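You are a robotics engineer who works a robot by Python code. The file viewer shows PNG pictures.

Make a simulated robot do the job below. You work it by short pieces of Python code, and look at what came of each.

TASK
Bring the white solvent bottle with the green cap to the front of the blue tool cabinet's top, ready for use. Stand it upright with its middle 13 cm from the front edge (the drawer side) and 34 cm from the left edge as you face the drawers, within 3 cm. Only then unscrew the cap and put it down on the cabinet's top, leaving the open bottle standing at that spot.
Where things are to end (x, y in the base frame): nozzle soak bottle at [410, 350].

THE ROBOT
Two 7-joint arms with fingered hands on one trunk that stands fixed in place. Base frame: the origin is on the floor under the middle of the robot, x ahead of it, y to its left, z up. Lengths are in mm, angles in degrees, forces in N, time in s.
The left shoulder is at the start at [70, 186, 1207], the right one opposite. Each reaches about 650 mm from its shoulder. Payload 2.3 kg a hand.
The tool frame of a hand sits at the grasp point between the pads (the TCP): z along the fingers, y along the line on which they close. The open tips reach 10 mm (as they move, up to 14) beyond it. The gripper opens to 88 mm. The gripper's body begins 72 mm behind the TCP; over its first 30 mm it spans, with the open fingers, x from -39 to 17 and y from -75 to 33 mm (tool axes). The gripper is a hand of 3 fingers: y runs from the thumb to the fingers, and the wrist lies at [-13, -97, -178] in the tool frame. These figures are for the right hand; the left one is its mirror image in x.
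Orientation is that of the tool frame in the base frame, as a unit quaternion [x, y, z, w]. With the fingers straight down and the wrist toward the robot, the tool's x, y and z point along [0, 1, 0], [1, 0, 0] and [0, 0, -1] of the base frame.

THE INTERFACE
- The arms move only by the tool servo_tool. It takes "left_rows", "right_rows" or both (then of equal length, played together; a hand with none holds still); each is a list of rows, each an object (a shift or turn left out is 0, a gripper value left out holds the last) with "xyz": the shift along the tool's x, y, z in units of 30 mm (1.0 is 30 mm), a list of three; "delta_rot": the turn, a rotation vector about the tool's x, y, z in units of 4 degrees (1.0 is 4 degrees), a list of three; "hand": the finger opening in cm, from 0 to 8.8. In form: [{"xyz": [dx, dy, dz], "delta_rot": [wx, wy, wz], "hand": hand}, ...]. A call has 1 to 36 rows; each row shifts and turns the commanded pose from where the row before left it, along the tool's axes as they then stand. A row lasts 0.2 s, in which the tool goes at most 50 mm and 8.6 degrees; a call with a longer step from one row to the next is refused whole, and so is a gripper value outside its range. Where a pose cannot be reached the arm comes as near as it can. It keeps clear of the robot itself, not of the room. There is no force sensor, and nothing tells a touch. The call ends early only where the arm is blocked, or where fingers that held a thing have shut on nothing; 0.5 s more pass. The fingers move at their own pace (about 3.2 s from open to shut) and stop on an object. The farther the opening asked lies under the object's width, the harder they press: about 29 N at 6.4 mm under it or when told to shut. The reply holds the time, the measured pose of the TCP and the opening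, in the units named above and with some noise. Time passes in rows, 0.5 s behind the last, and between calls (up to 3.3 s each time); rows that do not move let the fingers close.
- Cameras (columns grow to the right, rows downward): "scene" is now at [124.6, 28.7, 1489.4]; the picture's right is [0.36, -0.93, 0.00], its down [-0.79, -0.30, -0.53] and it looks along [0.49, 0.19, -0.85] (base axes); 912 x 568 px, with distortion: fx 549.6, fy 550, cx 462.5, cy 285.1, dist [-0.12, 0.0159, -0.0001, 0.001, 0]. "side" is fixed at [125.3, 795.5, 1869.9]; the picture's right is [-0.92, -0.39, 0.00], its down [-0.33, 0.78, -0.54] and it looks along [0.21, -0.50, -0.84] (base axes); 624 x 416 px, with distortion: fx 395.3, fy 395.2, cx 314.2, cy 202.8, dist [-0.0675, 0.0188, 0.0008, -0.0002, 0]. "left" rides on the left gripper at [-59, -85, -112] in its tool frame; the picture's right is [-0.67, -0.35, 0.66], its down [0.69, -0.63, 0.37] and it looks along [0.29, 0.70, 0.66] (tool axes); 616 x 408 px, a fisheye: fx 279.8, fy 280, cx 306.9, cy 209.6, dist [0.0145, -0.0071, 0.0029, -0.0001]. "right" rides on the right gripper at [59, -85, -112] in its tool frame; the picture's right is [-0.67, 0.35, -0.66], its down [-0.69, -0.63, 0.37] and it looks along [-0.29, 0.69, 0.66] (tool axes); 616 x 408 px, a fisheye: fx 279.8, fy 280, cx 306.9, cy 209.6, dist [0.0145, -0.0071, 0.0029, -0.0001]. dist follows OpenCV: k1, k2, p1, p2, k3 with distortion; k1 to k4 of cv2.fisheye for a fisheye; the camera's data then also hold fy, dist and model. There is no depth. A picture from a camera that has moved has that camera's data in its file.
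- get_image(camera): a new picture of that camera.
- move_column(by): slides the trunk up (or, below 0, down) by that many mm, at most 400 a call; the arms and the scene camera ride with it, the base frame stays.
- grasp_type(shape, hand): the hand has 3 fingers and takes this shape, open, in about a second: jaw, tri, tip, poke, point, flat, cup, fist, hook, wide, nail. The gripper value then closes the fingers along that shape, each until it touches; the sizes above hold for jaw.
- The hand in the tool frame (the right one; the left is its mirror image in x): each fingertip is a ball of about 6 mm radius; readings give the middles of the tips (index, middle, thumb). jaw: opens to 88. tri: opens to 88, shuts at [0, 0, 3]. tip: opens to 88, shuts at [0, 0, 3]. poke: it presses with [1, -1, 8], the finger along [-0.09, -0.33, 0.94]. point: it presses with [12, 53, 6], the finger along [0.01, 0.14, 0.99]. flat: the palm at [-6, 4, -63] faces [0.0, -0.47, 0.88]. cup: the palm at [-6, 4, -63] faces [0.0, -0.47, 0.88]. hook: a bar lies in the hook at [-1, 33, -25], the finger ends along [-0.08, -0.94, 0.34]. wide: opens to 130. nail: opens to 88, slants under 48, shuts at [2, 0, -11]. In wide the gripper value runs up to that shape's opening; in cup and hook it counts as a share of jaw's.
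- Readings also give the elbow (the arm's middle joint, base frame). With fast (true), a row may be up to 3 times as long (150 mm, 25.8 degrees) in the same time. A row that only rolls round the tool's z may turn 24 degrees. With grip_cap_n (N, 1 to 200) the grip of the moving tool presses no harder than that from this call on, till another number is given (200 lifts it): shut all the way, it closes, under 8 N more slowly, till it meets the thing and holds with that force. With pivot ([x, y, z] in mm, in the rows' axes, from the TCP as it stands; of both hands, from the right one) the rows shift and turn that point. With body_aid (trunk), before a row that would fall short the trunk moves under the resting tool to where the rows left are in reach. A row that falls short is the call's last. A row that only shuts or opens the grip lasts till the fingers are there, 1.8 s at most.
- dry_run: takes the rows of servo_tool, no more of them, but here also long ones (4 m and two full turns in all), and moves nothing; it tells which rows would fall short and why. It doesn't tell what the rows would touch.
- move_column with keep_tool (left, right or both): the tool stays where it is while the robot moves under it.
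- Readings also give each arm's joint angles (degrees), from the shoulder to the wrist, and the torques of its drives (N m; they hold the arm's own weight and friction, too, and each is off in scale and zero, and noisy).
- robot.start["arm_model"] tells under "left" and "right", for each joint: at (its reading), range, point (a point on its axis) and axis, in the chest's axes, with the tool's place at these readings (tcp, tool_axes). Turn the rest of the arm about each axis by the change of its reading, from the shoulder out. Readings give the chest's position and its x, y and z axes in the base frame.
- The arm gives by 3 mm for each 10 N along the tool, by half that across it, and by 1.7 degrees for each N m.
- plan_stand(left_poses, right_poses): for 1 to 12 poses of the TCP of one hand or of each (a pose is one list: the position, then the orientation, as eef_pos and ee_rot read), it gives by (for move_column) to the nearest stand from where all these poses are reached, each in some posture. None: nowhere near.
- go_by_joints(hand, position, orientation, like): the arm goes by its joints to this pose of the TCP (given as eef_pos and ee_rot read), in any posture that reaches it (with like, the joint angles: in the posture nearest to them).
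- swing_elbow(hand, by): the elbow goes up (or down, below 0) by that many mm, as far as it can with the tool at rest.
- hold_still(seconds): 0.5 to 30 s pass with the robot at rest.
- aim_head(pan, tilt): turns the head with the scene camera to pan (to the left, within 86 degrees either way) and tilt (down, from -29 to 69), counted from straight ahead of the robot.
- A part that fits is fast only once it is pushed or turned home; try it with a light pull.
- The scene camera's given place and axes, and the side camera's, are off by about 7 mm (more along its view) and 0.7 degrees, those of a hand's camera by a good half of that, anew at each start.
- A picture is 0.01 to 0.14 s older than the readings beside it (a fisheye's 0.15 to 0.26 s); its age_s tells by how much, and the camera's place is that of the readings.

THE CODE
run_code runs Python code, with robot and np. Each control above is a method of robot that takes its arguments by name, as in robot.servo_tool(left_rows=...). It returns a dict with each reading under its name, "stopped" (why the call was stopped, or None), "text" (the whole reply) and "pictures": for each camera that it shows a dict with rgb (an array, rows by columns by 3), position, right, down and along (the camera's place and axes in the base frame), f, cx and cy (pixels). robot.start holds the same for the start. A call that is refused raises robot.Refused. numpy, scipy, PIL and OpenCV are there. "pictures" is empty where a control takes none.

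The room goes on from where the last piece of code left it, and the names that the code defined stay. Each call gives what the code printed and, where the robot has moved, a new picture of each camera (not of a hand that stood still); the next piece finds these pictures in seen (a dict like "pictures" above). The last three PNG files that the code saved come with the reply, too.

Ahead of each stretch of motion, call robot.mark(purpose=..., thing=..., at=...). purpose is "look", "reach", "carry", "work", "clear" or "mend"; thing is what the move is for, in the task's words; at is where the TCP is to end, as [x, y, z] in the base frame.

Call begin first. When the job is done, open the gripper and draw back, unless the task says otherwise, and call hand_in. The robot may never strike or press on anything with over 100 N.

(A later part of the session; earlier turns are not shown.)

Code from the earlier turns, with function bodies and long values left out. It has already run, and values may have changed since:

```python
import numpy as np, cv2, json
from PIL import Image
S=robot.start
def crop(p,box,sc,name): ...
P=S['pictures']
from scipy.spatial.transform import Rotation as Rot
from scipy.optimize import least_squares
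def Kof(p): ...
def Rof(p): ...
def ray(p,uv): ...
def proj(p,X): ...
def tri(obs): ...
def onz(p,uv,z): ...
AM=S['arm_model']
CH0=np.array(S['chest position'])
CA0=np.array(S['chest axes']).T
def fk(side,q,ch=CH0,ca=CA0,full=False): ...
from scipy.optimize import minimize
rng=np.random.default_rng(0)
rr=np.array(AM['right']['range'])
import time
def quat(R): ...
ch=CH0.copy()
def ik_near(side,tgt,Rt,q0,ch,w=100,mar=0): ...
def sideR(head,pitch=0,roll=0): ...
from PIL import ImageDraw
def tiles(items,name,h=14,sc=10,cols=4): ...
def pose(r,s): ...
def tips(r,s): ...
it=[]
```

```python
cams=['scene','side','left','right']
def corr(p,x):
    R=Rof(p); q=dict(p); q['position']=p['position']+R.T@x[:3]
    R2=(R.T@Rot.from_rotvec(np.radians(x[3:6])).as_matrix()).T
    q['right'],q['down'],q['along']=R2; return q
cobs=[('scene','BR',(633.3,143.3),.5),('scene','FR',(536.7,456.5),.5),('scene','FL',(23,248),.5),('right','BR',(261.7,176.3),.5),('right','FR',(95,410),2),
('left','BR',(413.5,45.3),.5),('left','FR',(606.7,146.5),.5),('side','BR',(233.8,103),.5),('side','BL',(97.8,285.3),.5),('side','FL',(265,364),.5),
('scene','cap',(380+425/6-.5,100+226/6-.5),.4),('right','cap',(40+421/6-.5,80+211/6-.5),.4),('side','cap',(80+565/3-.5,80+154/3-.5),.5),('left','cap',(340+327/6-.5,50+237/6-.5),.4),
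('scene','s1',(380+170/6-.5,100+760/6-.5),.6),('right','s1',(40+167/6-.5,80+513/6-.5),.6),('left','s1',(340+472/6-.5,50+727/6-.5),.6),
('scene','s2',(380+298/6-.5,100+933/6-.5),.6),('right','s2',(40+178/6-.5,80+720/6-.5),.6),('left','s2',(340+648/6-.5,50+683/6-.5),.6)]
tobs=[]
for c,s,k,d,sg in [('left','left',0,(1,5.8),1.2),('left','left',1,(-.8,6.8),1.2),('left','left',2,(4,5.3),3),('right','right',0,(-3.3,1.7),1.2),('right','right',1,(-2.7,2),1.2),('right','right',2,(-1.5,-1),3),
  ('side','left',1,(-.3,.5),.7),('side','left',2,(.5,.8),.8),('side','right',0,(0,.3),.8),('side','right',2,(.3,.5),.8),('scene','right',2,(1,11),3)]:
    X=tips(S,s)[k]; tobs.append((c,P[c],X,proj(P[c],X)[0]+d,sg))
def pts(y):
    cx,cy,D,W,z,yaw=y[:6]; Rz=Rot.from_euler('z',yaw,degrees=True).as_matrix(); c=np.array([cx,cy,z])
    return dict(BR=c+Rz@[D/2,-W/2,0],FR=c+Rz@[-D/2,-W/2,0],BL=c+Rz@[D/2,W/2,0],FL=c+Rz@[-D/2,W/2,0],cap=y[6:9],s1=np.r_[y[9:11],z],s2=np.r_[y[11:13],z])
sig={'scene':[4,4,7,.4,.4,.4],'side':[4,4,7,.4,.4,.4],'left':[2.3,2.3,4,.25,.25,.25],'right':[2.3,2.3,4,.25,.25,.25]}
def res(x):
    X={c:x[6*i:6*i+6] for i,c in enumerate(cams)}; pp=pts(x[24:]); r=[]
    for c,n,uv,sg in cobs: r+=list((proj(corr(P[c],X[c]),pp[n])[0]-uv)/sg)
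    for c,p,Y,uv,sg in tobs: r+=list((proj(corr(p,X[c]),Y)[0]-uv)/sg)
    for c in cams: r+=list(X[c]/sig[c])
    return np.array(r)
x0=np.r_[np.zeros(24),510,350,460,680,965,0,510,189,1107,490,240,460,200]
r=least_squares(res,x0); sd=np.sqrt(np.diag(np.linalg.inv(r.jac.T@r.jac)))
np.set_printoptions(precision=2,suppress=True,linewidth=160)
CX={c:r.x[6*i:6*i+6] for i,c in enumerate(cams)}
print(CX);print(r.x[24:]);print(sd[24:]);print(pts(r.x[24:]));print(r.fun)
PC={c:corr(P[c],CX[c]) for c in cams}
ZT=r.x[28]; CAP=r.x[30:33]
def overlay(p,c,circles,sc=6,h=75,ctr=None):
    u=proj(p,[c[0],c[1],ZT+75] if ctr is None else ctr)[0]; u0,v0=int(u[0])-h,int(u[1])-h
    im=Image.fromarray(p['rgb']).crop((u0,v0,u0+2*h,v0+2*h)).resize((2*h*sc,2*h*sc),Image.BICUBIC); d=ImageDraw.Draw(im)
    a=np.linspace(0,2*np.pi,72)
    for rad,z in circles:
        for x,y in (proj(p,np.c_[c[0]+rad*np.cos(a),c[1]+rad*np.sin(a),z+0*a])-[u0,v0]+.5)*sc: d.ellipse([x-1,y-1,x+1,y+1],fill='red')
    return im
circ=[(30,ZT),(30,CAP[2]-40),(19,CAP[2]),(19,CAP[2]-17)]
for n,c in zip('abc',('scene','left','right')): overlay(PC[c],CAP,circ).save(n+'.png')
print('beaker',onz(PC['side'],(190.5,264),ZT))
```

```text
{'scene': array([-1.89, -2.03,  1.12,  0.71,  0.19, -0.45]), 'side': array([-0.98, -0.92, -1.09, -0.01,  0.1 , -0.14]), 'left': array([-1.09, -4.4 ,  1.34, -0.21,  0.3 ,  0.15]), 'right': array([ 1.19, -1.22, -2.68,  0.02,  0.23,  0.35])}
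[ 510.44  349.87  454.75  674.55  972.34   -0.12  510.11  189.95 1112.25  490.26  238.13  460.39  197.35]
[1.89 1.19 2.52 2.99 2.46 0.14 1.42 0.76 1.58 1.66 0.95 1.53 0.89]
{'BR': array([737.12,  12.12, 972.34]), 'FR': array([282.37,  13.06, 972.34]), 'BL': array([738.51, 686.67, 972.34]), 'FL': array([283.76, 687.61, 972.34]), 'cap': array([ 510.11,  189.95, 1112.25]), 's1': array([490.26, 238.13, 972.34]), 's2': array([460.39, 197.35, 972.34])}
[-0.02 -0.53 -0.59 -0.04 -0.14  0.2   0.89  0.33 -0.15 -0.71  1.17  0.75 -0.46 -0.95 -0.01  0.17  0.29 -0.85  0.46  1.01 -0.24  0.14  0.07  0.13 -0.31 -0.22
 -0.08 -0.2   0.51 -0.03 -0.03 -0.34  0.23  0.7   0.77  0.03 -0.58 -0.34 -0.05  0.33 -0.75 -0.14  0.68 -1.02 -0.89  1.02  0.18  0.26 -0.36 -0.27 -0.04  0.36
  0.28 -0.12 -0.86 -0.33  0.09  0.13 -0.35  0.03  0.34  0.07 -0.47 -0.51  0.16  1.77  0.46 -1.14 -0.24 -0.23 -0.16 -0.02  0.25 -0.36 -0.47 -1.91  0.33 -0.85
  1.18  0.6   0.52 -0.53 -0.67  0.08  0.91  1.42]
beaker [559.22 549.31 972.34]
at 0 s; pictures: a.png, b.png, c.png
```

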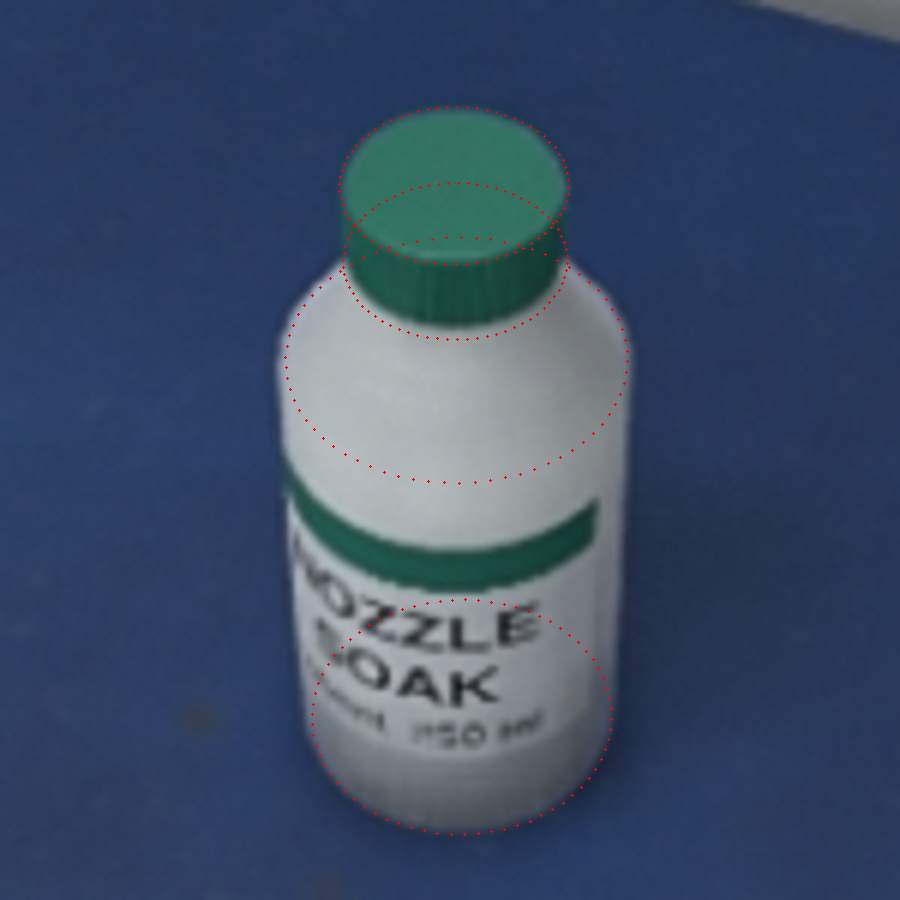

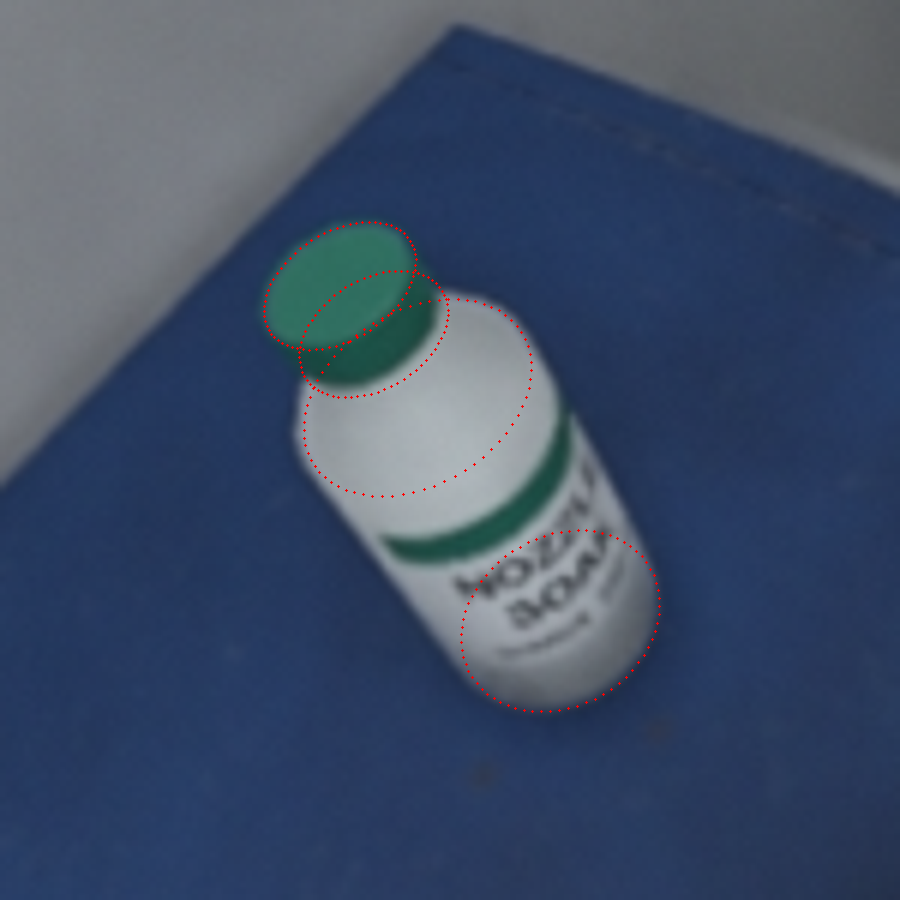

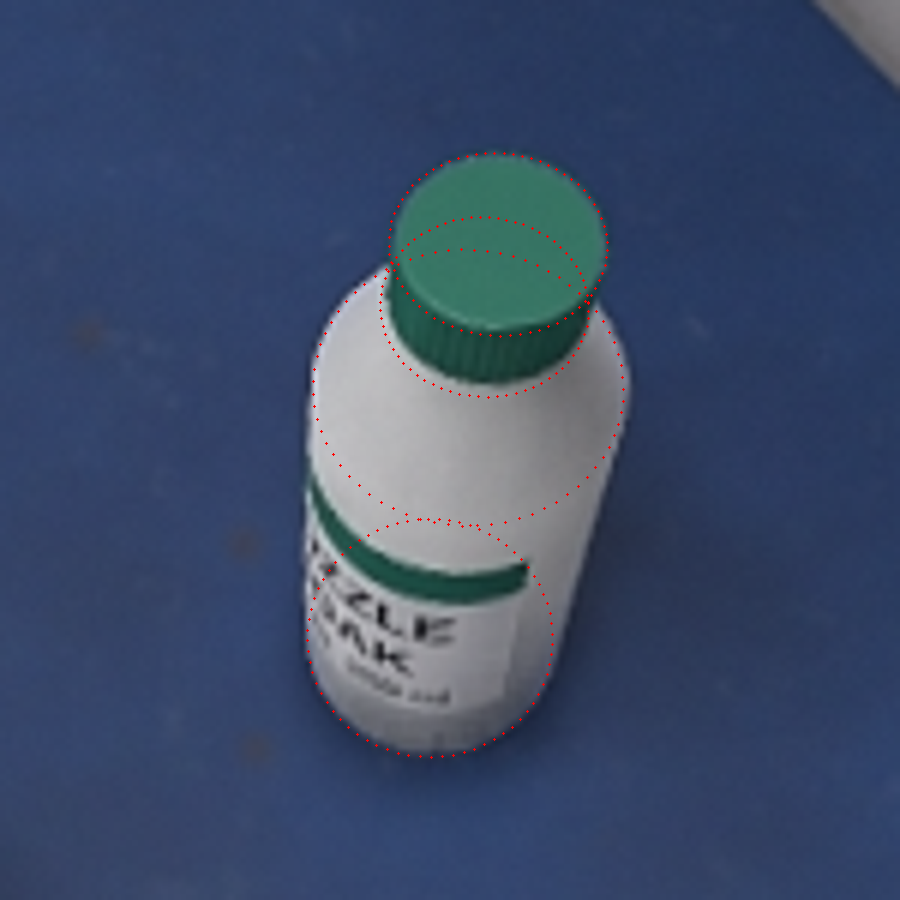

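```python
np.set_printoptions(precision=1,suppress=True,linewidth=170)
OFF=np.array([5.7,2.4,-1.7])
def downR(psi):
    a=np.radians(psi); y=np.array([np.cos(a),np.sin(a),0]); z=np.array([0,0,-1.]); return np.c_[np.cross(y,z),y,z]
def ik_j3(side,tgt,Rt,j3,q0,ch):
    idx=[0,1,3,4,5,6]
    def mk(v): q=np.zeros(7);q[idx]=v;q[2]=j3;return q
    def f(v):
        p,R=fk(side,mk(v),ch); return np.r_[p-tgt,200*Rot.from_matrix(Rt.T@R).as_rotvec()]
    r=least_squares(f,np.array(q0,float)[idx],max_nfev=40); q=mk(r.x); rr=np.array(AM[side]['range'])
    return q,np.linalg.norm(r.fun),np.min(np.minimum(q-rr[:,0],rr[:,1]-q))
ch=CH0+OFF-[0,0,110]
for j3 in (-60,-20,20,60,90):
    print('j3',j3)
    q,e,m=ik_j3('left',np.array([510,190,1107.]),downR(0),j3,[140,10,0,60,-j3,-60,0],ch); print(' pick',q,round(e,1),round(m,1),fk('left',q,ch,full=True)[2][3])
    qm,e,m=ik_j3('left',np.array([404,331,1107.]),downR(20),j3,q,ch)
    for seq in ((20,-10,-40,-60,-70),(50,80,100,115)):
        q=qm
        for psi in seq:
            q,e,m=ik_j3('left',np.array([404,331,1107.]),downR(psi),j3,q,ch); print(' ',psi,q,round(e,1),round(m,1),fk('left',q,ch,full=True)[2][3])
```

```text
j3 -60
 pick [135.3 -27.7 -60.   70.1  73.2 -68.4 -37.2] 0.0 -4.7 [ 233.    99.9 1238.5]
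  20 [152.1 -18.9 -60.   98.2  60.6 -56.9 -49.1] 0.0 4.1 [ 190.2  133.4 1287.8]
  -10 [151.6  -6.6 -60.   88.8  64.3 -71.9 -78.4] 0.0 16.4 [ 195.2  182.2 1292.5]
  -40 [145.    5.4 -60.   69.7  64.  -92.2 -97.6] 0.0 22.8 [ 214.8  230.2 1274.5]
  -60 [ 137.3   13.3  -60.    50.7   65.7 -107.3 -106.3] 0.0 7.7 [ 232.   260.8 1248.6]
  -70 [ 132.2   18.3  -60.    37.3   68.5 -115.3 -108.2] 0.0 -0.3 [ 239.9  279.2 1229.3]
  50 [148.1 -27.4 -60.   96.7  44.5 -52.4  -6. ] 0.0 -4.4 [ 197.8  100.9 1270.2]
  80 [141.3 -28.  -60.   84.5  24.5 -63.8  38.5] 0.0 -5.0 [ 216.8   98.9 1254. ]
  100 [135.9 -23.4 -60.   71.1  16.1 -78.8  62.4] 0.0 -0.4 [ 235.6  116.2 1244.7]
  115 [131.4 -17.4 -60.   58.   12.8 -92.5  77.8] 0.0 5.6 [ 251.7  139.3 1235.8]
j3 -20
 pick [150.5 -10.3 -20.   70.1  30.2 -49.2 -19.7] 0.0 12.7 [ 206.   155.3 1282.7]
  20 [176.6  11.  -20.   98.2 -11.  -38.    2.5] 0.0 -6.6 [ 110.7  239.9 1317.6]
  -10 [175.6  22.5 -20.   88.8   3.4 -48.4 -39.9] 0.0 -5.6 [ 113.6  283.3 1302.3]
  -40 [164.1  27.6 -20.   69.7  16.5 -72.  -73.9] 0.0 5.9 [ 151.4  301.4 1281.8]
  -60 [150.8  28.4 -20.   50.7  24.1 -92.3 -91.1] 0.0 19.2 [ 191.2  304.4 1258. ]
  -70 [ 141.8   28.8  -20.    37.3   28.5 -104.2  -97.7] 0.0 10.8 [ 214.4  305.8 1237.4]
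  50 [170.4  -1.1 -20.   96.7 -20.6 -44.2  42.6] 0.0 -0.4 [ 135.2  192.3 1318.3]
  80 [160.2  -6.2 -20.   84.5 -23.3 -63.5  72.5] 0.0 9.8 [ 173.6  171.7 1303.6]
  100 [151.5  -5.1 -20.   71.1 -23.5 -80.4  88.3] 0.0 17.9 [ 203.8  176.  1286.8]
  115 [144.   -2.5 -20.   58.  -23.  -94.4  98.7] 0.0 20.5 [ 227.9  186.6 1268.6]
j3 20
 pick [150.5  15.2  20.   70.2 -32.7 -49.8  16.9] 0.0 19.5 [ 204.2  241.1 1279.5]
  20 [176.6  51.   20.   98.2 -73.  -68.3  42.4] 0.0 -6.6 [ 106.4  361.3 1245. ]
  -10 [175.6  57.1  20.   88.8 -56.6 -66.   -0. ] 0.0 -5.6 [ 107.6  376.5 1225. ]
  -40 [164.1  52.9  20.   69.7 -30.3 -75.3 -45.6] 0.0 5.9 [ 136.2  366.4 1228.9]
  -60 [150.8  46.   20.   50.8 -14.8 -90.7 -72.2] 0.0 19.2 [ 175.1  347.7 1229.3]
  -70 [ 141.8   41.4   20.    37.3   -8.1 -101.7  -84. ] 0.0 13.3 [ 202.1  334.1 1221.7]
  50 [170.4  38.   20.   96.7 -74.5 -76.2  75. ] 0.0 -0.4 [ 127.9  323.3 1275.1]
  80 [160.2  26.2  20.   84.5 -67.4 -88.8  97.6] 0.0 9.8 [ 167.   282.7 1285.2]
  100 [151.5  20.9  20.   71.1 -62.1 -99.7 108.8] 0.0 15.3 [ 198.1  262.8 1276.3]
  115 [ 144.    18.    20.    58.   -58.7 -108.9  115.7] 0.0 6.1 [ 222.7  251.6 1261.5]
j3 60
 pick [135.3  32.1  60.   70.2 -73.8 -68.8  33.2] 0.0 34.7 [ 227.9  293.2 1233.3]
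  20 [152.1  66.4  60.   98.2 -90.8 -89.3  45.4] 0.0 17.9 [ 137.4  390.3 1188. ]
  -10 [151.6  70.1  60.   88.8 -75.7 -82.3   7.4] 0.0 18.4 [ 132.   396.9 1175.9]
  -40 [145.   64.8  60.   69.7 -55.  -86.5 -33.3] 0.0 25.0 [ 151.5  387.2 1184.2]
  -60 [137.3  56.1  60.   50.8 -42.9 -97.6 -59.7] 0.0 17.4 [ 182.   367.4 1194.4]
  -70 [ 132.2   49.5   60.    37.3  -38.3 -106.2  -73.2] 0.0 8.8 [ 204.9  349.7 1197.6]
  50 [ 148.1   56.4   60.    96.7  -95.9 -101.5   77.2] 0.0 13.5 [ 161.3  368.2 1211.6]
  80 [ 141.3   44.8   60.    84.5  -93.8 -114.3  101.8] 0.0 0.7 [ 195.1  335.5 1226.8]
  100 [ 135.9   37.3   60.    71.1  -91.2 -122.   114.4] 0.0 -7.0 [ 219.1  311.4 1227.6]
  115 [ 131.4   31.7   60.    58.   -89.7 -127.4  121.6] 0.0 -12.4 [ 237.4  291.8 1223.2]
j3 90
 pick [119.2  35.7  90.   70.2 -94.4 -83.6  34.7] 0.0 31.4 [ 249.8  303.3 1193.4]
  20 [129.   68.8  90.   98.2 -98.6 -99.   44.6] 0.0 16.0 [ 156.9  393.6 1161.9]
  -10 [128.7  72.1  90.   88.8 -83.6 -90.3   8.9] 0.0 24.7 [ 147.9  399.2 1154. ]
  -40 [125.7  67.   90.   69.7 -66.9 -94.2 -29.1] 0.0 20.8 [ 165.8  390.1 1160.9]
  -60 [ 123.    58.2   90.    50.8  -59.4 -104.4  -54.2] 0.0 10.6 [ 193.4  371.  1172.4]
  -70 [ 121.6   51.3   90.    37.3  -58.1 -111.9  -67.9] 0.0 3.1 [ 212.9  352.9 1180.4]
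  50 [ 126.3   59.6   90.    96.7 -107.2 -114.    74.5] 0.0 1.0 [ 185.2  374.2 1176.7]
  80 [ 122.2   48.3   90.    84.5 -110.8 -128.5   98.2] 0.0 -13.5 [ 219.1  344.1 1186.6]
  100 [ 119.6   40.7   90.    71.1 -112.5 -135.9  110.7] 0.0 -20.9 [ 239.7  320.4 1189.1]
  115 [ 117.8   34.7   90.    58.  -114.3 -139.8  117.9] 0.0 -24.8 [ 253.7  300.  1190. ]
at 0 s; pictures: none, as the robot has not moved
```

```python
print('partition foot',onz(PC['scene'],(641,466),0), onz(PC['side'],(505,273),0))
print('side handle',tri([(PC['scene'],(587,448)),(PC['right'],(145,390))]))
ch0=CH0+OFF; ch=ch0-[0,0,110]
def show_path(side,qa,qb,ch):
    for t in np.linspace(0,1,9):
        p,R,pp=fk(side,np.array(qa)*(1-t)+np.array(qb)*t,ch,full=True); print('  ',p,'wrist',pp[5],'elbow',pp[3])
qL,e,m=ik_j3('left',np.array([510,190,1265.]),downR(0),25,[150,15,20,70,-33,-50,17],ch0); print(qL,e,m)
show_path('left',S['left_joint angles'],qL,ch0)
for j3 in (70,80,90):
  for tg,h in (((400,110,1065),88),((412,200,1058),95),((410,260,1054),100),((400.5,316,1048),100)):
    q,e,m=ik_j3('right',np.array(tg,float),sideR(h,8),j3,[82,0,90,85,0,16,-10],ch); print(j3,tg,q,round(e,1),round(m,1),fk('right',q,ch,full=True)[2][3],fk('right',q,ch,full=True)[2][5])
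qR,e,m=ik_j3('right',np.array([400,110,1175.]),sideR(88,8),85,[82,0,90,85,0,16,-10],ch0); print(qR,e,m)
show_path('right',S['right_joint angles'],qR,ch0)
```

```text
partition foot [ 650.4 -297.9    0. ] [-481.3 -298.3    0. ]
side handle (array([333.6, -41.3, 899.5]), [2.9, 2.9])
[148.6  13.9  25.   54.6 -32.  -63.3  12.6] 3.7931112972114126e-10 21.388016139879653
   [ 302.2  341.8 1239.2] wrist [ 205.   354.6 1416.8] elbow [ 199.2  143.4 1394.8]
   [ 378.2  379.8 1230.4] wrist [ 260.1  363.2 1394.4] elbow [ 204.6  158.2 1394.2]
   [ 455.8  393.2 1234.1] wrist [ 311.3  356.7 1371.8] elbow [ 209.   171.6 1392.8]
   [ 519.4  388.6 1246.7] wrist [ 355.7  336.5 1354.5] elbow [ 212.5  183.8 1391. ]
   [ 560.4  374.  1259.3] wrist [ 390.6  306.4 1347.4] elbow [ 214.7  194.9 1389.3]
   [ 578.   350.9 1263.1] wrist [ 414.4  271.9 1353.2] elbow [ 215.7  205.1 1387.9]
   [ 575.3  313.6 1257.4] wrist [ 425.9  239.2 1372.7] elbow [ 215.4  214.7 1387. ]
   [ 553.4  257.7 1252.7] wrist [ 425.2  214.5 1403.9] elbow [ 213.7  224.2 1386.7]
   [ 510.  190. 1265.] wrist [ 413.1  202.7 1442.7] elbow [ 210.5  234.  1386.9]
70 (400, 110, 1065) [104.3  26.6  70.  122.7  -6.5  43.   14.9] 0.0 21.3 [ 285.3 -266.4 1141.4] [ 296.9  -64.3 1077.2]
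70 (412, 200, 1058) [102.5   5.8  70.   97.9 -10.   32.5  22.7] 0.0 28.8 [ 301.8 -184.7 1138.1] [ 330.9   14.4 1070.2]
70 (410, 260, 1054) [100.2  -8.2  70.   78.6 -14.9  22.8  29.3] 0.0 14.8 [ 297.  -129.3 1127.9] [ 345.4   68.1 1066.2]
70 (400.5, 316, 1048) [ 96.8 -23.2  70.   59.9 -11.4  19.1  27.2] 0.0 -0.2 [ 277.1  -73.3 1112.2] [ 335.9  124.1 1060.2]
80 (400, 110, 1065) [ 94.7  28.9  80.  122.7  -0.8  42.4   1.1] 0.0 21.3 [ 286.6 -273.9 1109.5] [ 296.9  -64.3 1077.2]
80 (412, 200, 1058) [93.4  8.2 80.  97.9 -1.9 31.4  3.7] 0.0 31.2 [ 305.3 -193.4 1105.6] [ 330.9   14.5 1070.2]
80 (410, 260, 1054) [92.  -6.  80.  78.6 -3.1 21.4  5.2] 0.0 17.0 [ 301.  -136.9 1099.9] [ 345.4   68.1 1066.2]
80 (400.5, 316, 1048) [ 89.5 -21.4  80.   59.9  -1.5  18.3   3.7] 0.0 1.6 [ 280.5  -78.7 1090.4] [ 335.9  124.1 1060.2]
90 (400, 110, 1065) [ 85.1  29.6  90.  122.7   4.8  42.8 -12.2] 0.0 21.3 [ 285.2 -276.3 1078.2] [ 296.9  -64.3 1077.2]
90 (412, 200, 1058) [ 84.2   9.   90.   97.9   6.2  31.8 -15. ] 0.0 32.0 [ 304.2 -196.2 1073. ] [ 330.9   14.5 1070.2]
90 (410, 260, 1054) [ 83.7  -5.3  90.   78.6   9.3  21.9 -19.1] 0.0 17.7 [ 300.1 -139.4 1071.3] [ 345.3   68.1 1066.2]
90 (400.5, 316, 1048) [ 82.1 -20.8  90.   59.9   8.6  18.7 -19.9] 0.0 2.2 [ 279.6  -80.6 1068. ] [ 335.8  124.1 1060.2]
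[ 89.9  29.4  85.  122.7   2.1  42.5  -5.6] 2.4911245057374493e-12 21.312257356089788
   [ 455.8    2.7 1227.4] wrist [ 358.6  -10.1 1405. ] elbow [ 180.1 -125.2 1402.7]
   [ 440.3   51.2 1175.4] wrist [ 373.2  -13.3 1355.7] elbow [ 208.5 -143.1 1389.6]
   [ 414.9   95.7 1145.7] wrist [ 375.9  -15.3 1311. ] elbow [ 234.2 -161.5 1371.4]
   [ 389.8  131.5 1137. ] wrist [ 369.9  -17.5 1273.3] elbow [ 256.2 -180.2 1348.8]
   [ 372.3  154.8 1143.7] wrist [ 358.2  -21.2 1243.6] elbow [ 273.5 -199.2 1322.5]
   [ 366.3  164.  1157.9] wrist [ 343.5  -27.3 1221.4] elbow [ 285.5 -218.5 1293.6]
   [ 371.4  158.7 1171.5] wrist [ 327.8  -36.5 1205.7] elbow [ 291.7 -237.7 1263.4]
   [ 384.4  140.  1178.4] wrist [ 312.2  -48.9 1194.9] elbow [ 291.9 -256.9 1233. ]
   [ 400.  110. 1175.] wrist [ 296.9  -64.3 1187.2] elbow [ 286.3 -275.7 1203.8]
at 0 s; pictures: none, as the robot has not moved
```

```python
from scipy.spatial.transform import Slerp
def mkrows(p0,R0,wps,hands=None):
    rows=[];p=np.array(p0,float);R=R0
    for i,(q,Q) in enumerate(wps):
        row={'xyz':[float(v) for v in R.T@(np.array(q)-p)/30],'delta_rot':[float(v) for v in np.degrees(Rot.from_matrix(R.T@Q).as_rotvec())/4]}
        if hands is not None and hands[i] is not None: row['hand']=float(hands[i])
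        rows.append(row);p=np.array(q,float);R=Q
    return rows
def ease(n):
    v=np.minimum(1,np.minimum(np.arange(1,n+1),np.arange(n,0,-1))/2.5); return np.cumsum(v)/v.sum()
def line(p0,R0,p1,R1,n,e=True):
    sl=Slerp([0,1],Rot.from_matrix([R0,R1])); ts=np.clip(ease(n) if e else np.arange(1,n+1)/n,0,1)
    return [(np.array(p0)*(1-t)+np.array(p1)*t,sl(t).as_matrix()) for t in ts]
p0,R0=pose(S,'right')
u=np.array([.3,.954,0]); G=np.array([410,350,1048+110.])
for h in (97,101):
    w=line(p0,R0,G-90*u,sideR(h,8),20,False)+[(G-d*u,sideR(h,8)) for d in (60,44,40,38,36,34,32,30,28,26,24,22,20)]
    r=robot.dry_run(right_rows=mkrows(p0,R0,w)); print(r['text']); print({k:v for k,v in r.items() if k not in('text','pictures')})
```

```text
right hand would fall short: row 31 (row 31: joint 2 at its end (1 is at the shoulder); short by 4.0 mm and 0.0 degrees; no clear posture reaches the last pose from here; with body_aid the robot looks for a place from which the rows are in reach)
right fingertips at the last pose, as now bent (base frame): [[450.0, 338.0, 1163.0], [451.0, 337.0, 1149.0], [352.0, 324.0, 1159.0]]
{'stopped': None, 'right hand would fall short': 'row 31 (row 31: joint 2 at its end (1 is at the shoulder); short by 4.0 mm and 0.0 degrees; no clear posture reaches the last pose from here; with body_aid the robot looks for a place from which the rows are in reach)', 'right fingertips at the last pose, as now bent (base frame)': [[450.0, 338.0, 1163.0], [451.0, 337.0, 1149.0], [352.0, 324.0, 1159.0]]}
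right hand would fall short: row 30, 32 (row 30: joint 2 at its end (1 is at the shoulder); short by 3.0 mm and 0.0 degrees; no clear posture reaches the last pose from here; with body_aid the robot looks for a place from which the rows are in reach)
right fingertips at the last pose, as now bent (base frame): [[450.0, 340.0, 1163.0], [451.0, 340.0, 1149.0], [353.0, 320.0, 1158.0]]
{'stopped': None, 'right hand would fall short': 'row 30, 32 (row 30: joint 2 at its end (1 is at the shoulder); short by 3.0 mm and 0.0 degrees; no clear posture reaches the last pose from here; with body_aid the robot looks for a place from which the rows are in reach)', 'right fingertips at the last pose, as now bent (base frame)': [[450.0, 340.0, 1163.0], [451.0, 340.0, 1149.0], [353.0, 320.0, 1158.0]]}
at 0 s; pictures: scene, side
```

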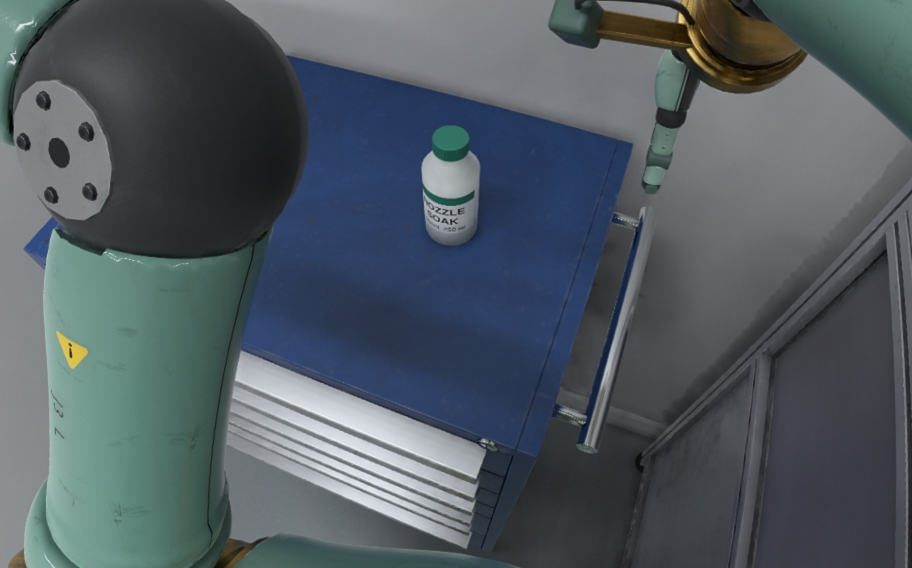

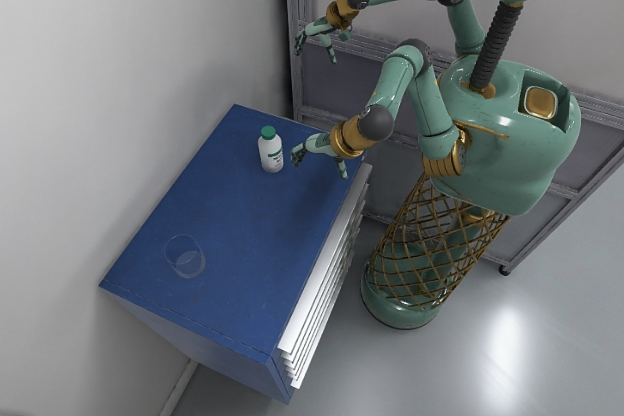

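```python
def rep(r,sides=('left','right')):
    print('t',r['time_s'],'stopped',r['stopped'],'chest',r.get('chest position'))
    for s in sides:
        p,R=pose(r,s); print(s,p,'y',np.round(R[:,1]*100,1),'z',np.round(R[:,2]*100,1),'w',r[s+'_width'],'\n   q',r[s+'_joint angles'],'tq',r[s+'_joint torques'],'el',r[s+'_elbow'],'\n   tips',r[s+'_fingertips'])
robot.mark(purpose='reach',thing='white solvent bottle with the green cap',at=[510,190,1108])
r=robot.go_by_joints(hand='left',position=[510,190,1265],orientation=quat(downR(0)),like=[float(v) for v in qL]); rep(r)
if r['stopped'] is None:
    r=robot.move_column(by=-110); rep(r)
last=r
```

```text
t 4.8 stopped None chest [6.4, 2.4, 1208.1]
left [ 510.9  190.1 1264.7] y [100.    0.   -0.3] z [  -0.3    0.  -100. ] w 87.8 
   q [148.9, 13.2, 23.6, 54.4, -30.4, -63.0, 11.8] tq [5.31, -0.42, 1.01, -2.6, 0.06, 0.36, 0.01] el [202.2, 228.8, 1388.7] 
   tips [[-4.7, 49.1, 2.2], [8.2, 50.0, 3.4], [0.1, -49.8, 1.1]]
right [ 455.3    3.1 1227.6] y [100.   -0.   -0.1] z [  -0.1   -0.1 -100. ] w 87.6 
   q [157.4, -11.8, 31.1, 70.4, -26.1, -54.4, 42.1] tq [4.24, 2.94, 0.4, -2.16, -0.22, 0.33, 0.09] el [175.7, -126.3, 1408.3] 
   tips [[5.5, 49.4, 1.9], [-8.5, 50.3, 2.8], [0.1, -50.8, 0.9]]
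t 6.7 stopped None chest [4.7, 1.7, 1098.3]
left [ 508.9  189.1 1155.7] y [100.    0.   -0.3] z [  -0.3    0.  -100. ] w 87.8 
   q [149.1, 13.1, 23.2, 54.3, -29.9, -63.0, 11.7] tq [5.79, -1.24, 0.8, -2.02, -0.03, 0.48, 0.08] el [204.1, 229.2, 1281.1] 
   tips [[-4.7, 49.1, 2.2], [8.2, 50.0, 3.4], [0.1, -49.8, 1.1]]
right [ 454.4    2.4 1118.4] y [100.   -0.   -0.1] z [  -0.1   -0.1 -100. ] w 87.6 
   q [157.3, -11.8, 31.2, 70.1, -26.2, -54.7, 42.1] tq [3.81, 2.41, 0.18, -1.83, -0.23, 0.43, 0.11] el [175.9, -126.7, 1293.3] 
   tips [[5.5, 49.4, 1.9], [-8.5, 50.3, 2.8], [0.1, -50.8, 0.9]]
at 7 s; pictures: scene, right, left, side
```

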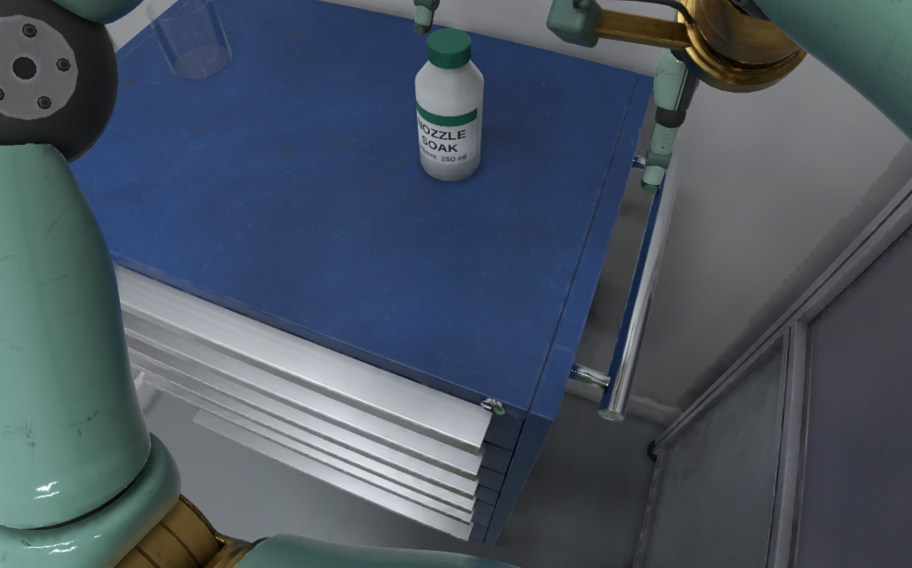

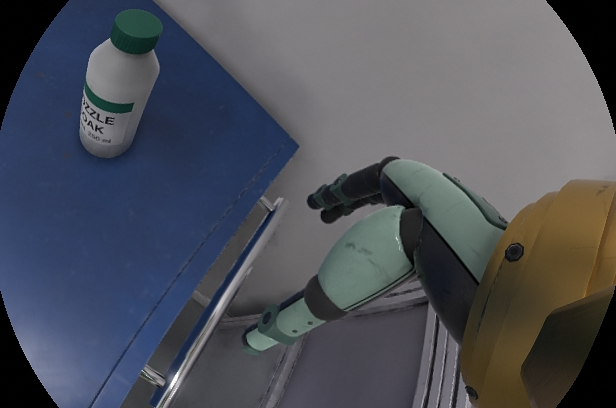

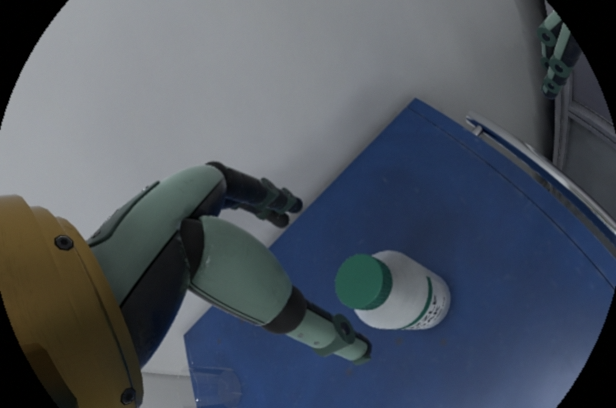

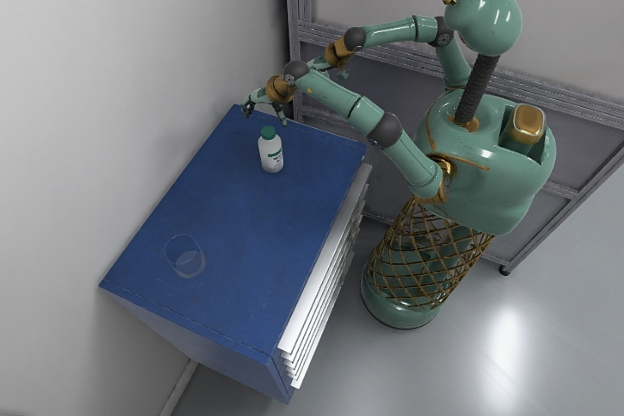

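```python
P1=dict(seen)
def cap_edge(p,guess,rad=40):
    # subpixel outline of the green cap near the projected guess
    u=proj(p,guess)[0]; sc=4; u0,v0=max(int(u[0])-rad,0),max(int(u[1])-rad,0)
    a=p['rgb'][v0:int(u[1])+rad,u0:int(u[0])+rad].astype(np.float32); a=cv2.resize(a,None,fx=sc,fy=sc,interpolation=cv2.INTER_CUBIC)
    m=((a[...,1]>a[...,2]*0.98)&(a[...,1]>a[...,0]*1.33)).astype(np.uint8)
    m=cv2.morphologyEx(m,cv2.MORPH_OPEN,cv2.getStructuringElement(cv2.MORPH_ELLIPSE,(11,11)))
    n,lab=cv2.connectedComponents(m); k=lab[int((u[1]-v0)*sc),int((u[0]-u0)*sc)]
    c=max(cv2.findContours((lab==k).astype(np.uint8),cv2.RETR_EXTERNAL,cv2.CHAIN_APPROX_NONE)[0],key=len)[:,0,:]
    return (c+.5)/sc-.5+[u0,v0]
ANG=np.linspace(0,2*np.pi,24,endpoint=False); DIRS=np.c_[np.cos(ANG),np.sin(ANG)]
A72=np.linspace(0,2*np.pi,120,endpoint=False)
def cyl(c,rad,h): 
    ring=np.c_[rad*np.cos(A72),rad*np.sin(A72),0*A72]; return np.r_[c+ring,c+ring-[0,0,h]]
sil=[]
for PP in (P,P1):
    for c in cams:
        e=cap_edge(corr(PP[c],CX[c]),CAP-[0,0,6]); sil.append((c,PP[c],(e@DIRS.T).max(0)+.125))
it=[(P1['scene'],(536.7+17,419),'sc FR'),(P1['right'],(299.5,145.5),'r BR'),(P1['left'],(415,97),'l BR'),(P1['left'],(183,335),'l BL'),(P1['side'],(367,143),'sd FR')]
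for c,s,k in(('scene','left',2),('left','right',0),('side','left',2)): it.append((P1[c],proj(corr(P1[c],CX[c]),tips(last,s)[k])[0],c+s))
tiles(it,'a.png')
cobs1=[('right','BR',(299.5,145.5),.8),('left','BR',(415,97),.8),('left','BL',(183,335),.8)]
def res2(x):
    X={c:x[6*i:6*i+6] for i,c in enumerate(cams)}; pp=pts(x[24:37]); r=list(res(x[:37]))
    for c,n,uv,sg in cobs1: r+=list((proj(corr(P1[c],X[c]),pp[n])[0]-uv)/sg)
    for c,p,sup in sil: r+=list(((proj(corr(p,X[c]),cyl(pp['cap'],x[37],x[38]))@DIRS.T).max(0)-sup)/1.5)
    return np.array(r)
x0=np.r_[np.concatenate([CX[c] for c in cams]),510,350,455,675,972,0,510,190,1112,490,238,460,197,19,15]
r=least_squares(res2,x0); sd=np.sqrt(np.diag(np.linalg.inv(r.jac.T@r.jac)))
CX2={c:r.x[6*i:6*i+6] for i,c in enumerate(cams)}
print(CX2);print(r.x[24:]);print(sd[24:]);print(r.fun[:92]);print(r.fun[92:].reshape(-1,24)*1.5)
XB=r.x.copy()
overlay(corr(P1['left'],CX2['left']),XB[30:33],[(31,XB[28]+2),(31,XB[32]-40),(XB[37],XB[32]),(XB[37],XB[32]-XB[38])]).save('b.png')
```

```text
{'scene': array([-1.3, -2.6,  0. ,  0.7,  0.2, -0.5]), 'side': array([-0.2, -1.2, -5.1, -0.1,  0. , -0.2]), 'left': array([-0.9, -3.9,  1.9, -0.3,  0.3,  0.1]), 'right': array([ 2. , -1.2, -1.5, -0. ,  0.2,  0.5])}
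[ 512.   351.1  457.1  678.2  970.3   -0.   512.3  190.4 1110.5  491.9  238.7  461.9  197.7   18.    15.3]
[1.2 1.  1.5 2.1 1.4 0.1 0.8 0.5 0.9 1.2 0.8 1.1 0.8 0.2 0.6]
[-0.2 -0.6 -0.7 -0.1 -0.2  0.2  0.9 -0.6  0.1 -0.7  1.1  0.6 -0.4 -0.9 -0.  -0.1  0.5 -0.7  0.3  1.1  0.1  0.6 -0.2  0.1 -0.7 -0.1 -0.8 -0.3  0.5 -0.1 -0.2 -0.  -0.1
  0.6  0.7  0.  -0.6 -0.1 -0.4  0.3 -1.  -0.9  0.4 -1.8 -1.   0.9 -0.6  0.1 -1.  -0.4 -0.6  0.7  0.8 -0.5 -0.7 -0.7  0.7  0.2  0.1  0.  -0.1  0.4 -0.3 -0.7  0.   1.6
  0.4 -1.3 -0.  -0.3 -0.7 -0.2  0.  -0.5 -0.4 -1.7  0.5 -1.   1.1  0.2  0.9 -0.5 -0.4 -0.   0.6  1.9  1.2  0.6  0.7  0.6  0.7 -0.1]
[[ 0.1  0.1  0.   0.1 -0.   0.   0.2 -0.  -0.2 -0.1 -0.5 -0.5 -0.4 -0.3 -0.2 -0.2 -0.2 -0.1 -0.1 -0.1 -0.   0.3  0.2  0. ]
 [-0.1 -0.1  0.1  0.3  0.3  0.3  0.4  0.3  0.2  0.3  0.2  0.3  0.4  0.3  0.2  0.2  0.   0.   0.   0.   0.   0.1 -0.1 -0.1]
 [ 0.4  0.2  0.3  0.5  0.3  0.1  0.3  0.1 -0.   0.2 -0.1  0.1  0.3 -0.  -0.2 -0.1 -0.1  0.   0.2  0.2  0.3  0.4  0.3  0.2]
 [-0.4 -0.6 -0.7 -0.5 -0.3  0.1  0.4  0.4  0.5  0.5  0.3  0.2 -0.   0.3  0.4  0.4  0.1 -0.  -0.1 -0.3 -0.4 -0.3 -0.5 -0.6]
 [-0.2  0.4 -0.1 -0.3 -0.5 -0.7 -0.3 -0.4 -0.1  0.1 -0.1  0.3  0.2  0.3  0.5  0.5  0.2  0.3 -0.4 -0.3 -0.3  0.2  0.  -0.1]
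 [-0.1 -0.1  0.1  0.3  0.3  0.3  0.4  0.3  0.2  0.3  0.2  0.3  0.4  0.5  0.4  0.4  0.2  0.1  0.3  0.1  0.1  0.2  0.1  0.1]
 [ 0.1  0.2  0.4  0.2  0.2 -0.1  0.  -0.5  0.  -0.1 -0.1 -0.3  0.1 -0.5 -0.4 -0.5 -0.5 -0.5 -0.3 -0.5 -0.7 -0.3 -0.2 -0. ]
 [ 1.   0.6  1.   0.6  0.3  0.1 -0.2 -0.2 -0.3 -0.2 -0.6 -0.6 -0.3 -0.4 -0.3 -0.1 -0.1 -0.1  0.1  0.1  0.3  0.6  0.6  0.7]]
at 7 s; pictures: a.png, b.png
```

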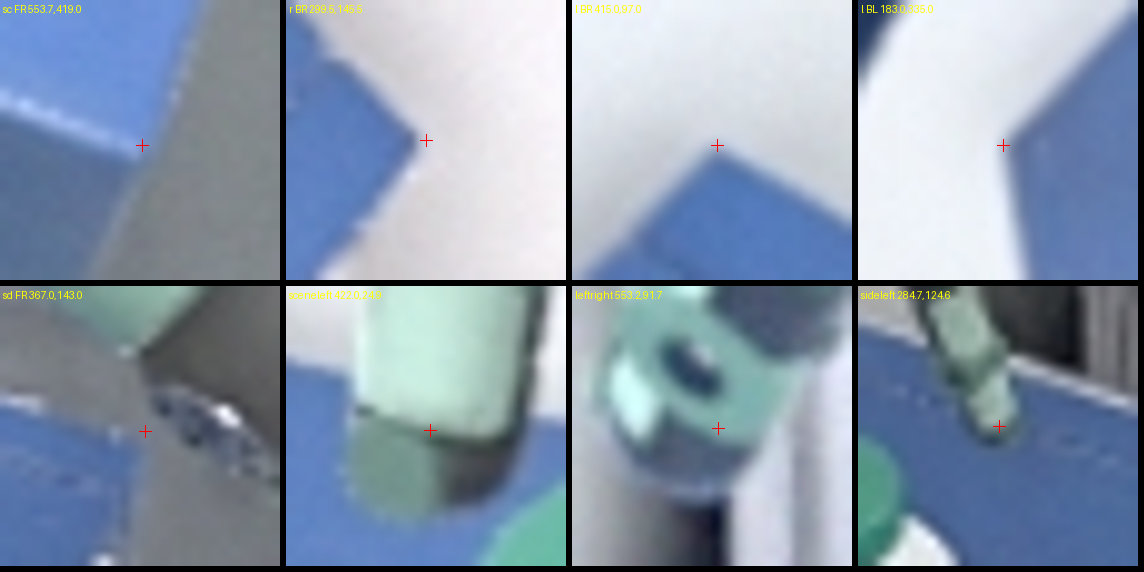

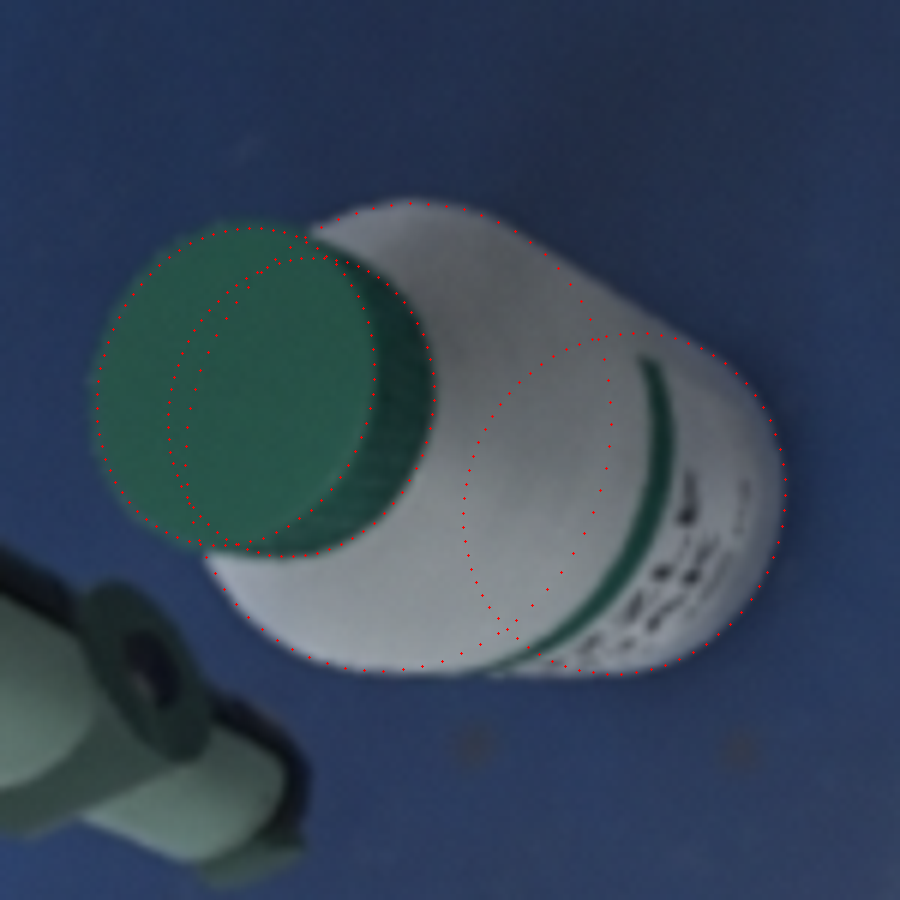

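```python
CX=CX2; ZT=970.3
p0,R0=pose(last,'left')
w=line(p0,R0,[511.3,189.4,1109.0],downR(0),7)
r=robot.servo_tool(left_rows=mkrows(p0,R0,w,[8.2,7.6,7.0,6.4,5.9,5.4,5.0])); rep(r,['left']); last=r
print(tips(r,'left'))
tz=tips(r,'left')[:,2]
if r['stopped'] is None and np.all(np.abs(tz-1102.7)<3.2):
    r=robot.servo_tool(left_rows=[{'hand':2.6}]); rep(r,['left']); last=r
    print(tips(r,'left'))
```

```text
t 8.6 stopped None chest [4.6, 1.8, 1098.3]
left [ 513.1  190.3 1108.3] y [100.    0.   -0.3] z [  -0.3    0.  -100. ] w 44.1 
   q [150.0, 14.9, 19.8, 68.5, -32.0, -50.4, 16.0] tq [5.11, -1.61, 1.06, -2.59, 0.01, 0.41, 0.05] el [199.1, 236.3, 1279.3] 
   tips [[-4.7, 28.1, 3.6], [9.0, 29.9, 3.1], [0.2, -25.1, 3.6]]
[[ 541.2  185.6 1104.6]
 [ 543.   199.3 1105.1]
 [ 488.   190.5 1104.8]]
t 9.7 stopped None chest [5.1, 1.9, 1098.2]
left [ 513.4  190.2 1108. ] y [100.    0.   -0.3] z [  -0.3    0.  -100. ] w 27.8 
   q [150.0, 14.9, 19.8, 68.6, -32.0, -50.3, 16.0] tq [6.16, -1.09, 1.14, -2.39, 0.01, 0.53, 0.08] el [199.1, 236.3, 1279.3] 
   tips [[-7.4, 22.4, 2.6], [9.4, 21.7, 3.2], [1.1, -19.9, 1.6]]
[[ 535.8  182.8 1105.3]
 [ 535.1  199.6 1104.7]
 [ 493.5  191.3 1106.5]]
at 10 s; pictures: scene, left, side
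```

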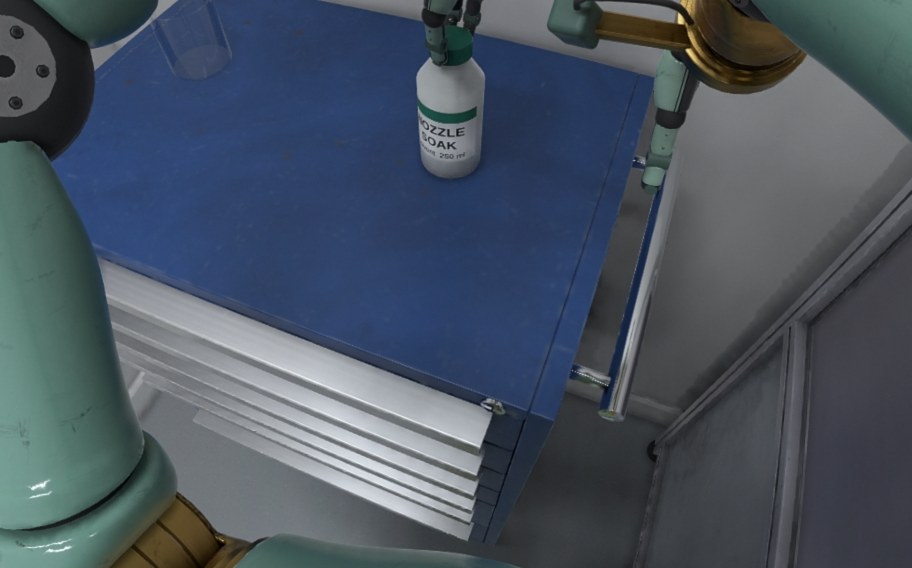

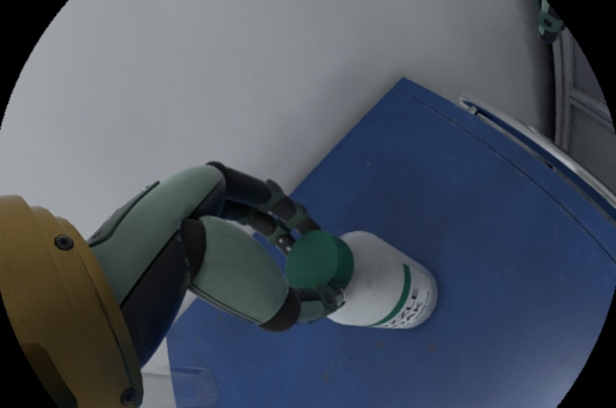

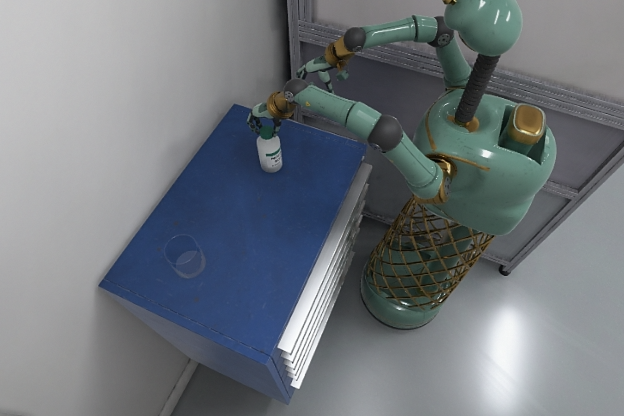

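```python
def cam(c,new=False):
    p=robot.get_image(camera=c)['pictures'][c] if new else seen[c]
    return corr(p,CX[c])
circ=[(31,ZT+2),(31,1070.5),(18.3,1110.5),(18.3,1095.3)]
pl,ps=cam('left'),cam('scene'); pr=cam('right',True)
overlay(pl,[512.3,190.4],circ,sc=5,h=100).save('a.png')
overlay(ps,[512.3,190.4],circ,sc=5,h=100).save('b.png')
overlay(pr,[512.3,190.4],circ,sc=5,h=100).save('c.png')
P2=dict(left=pl,scene=ps,right=pr)
```

```text
at 10 s; pictures: a.png, b.png, c.png
```

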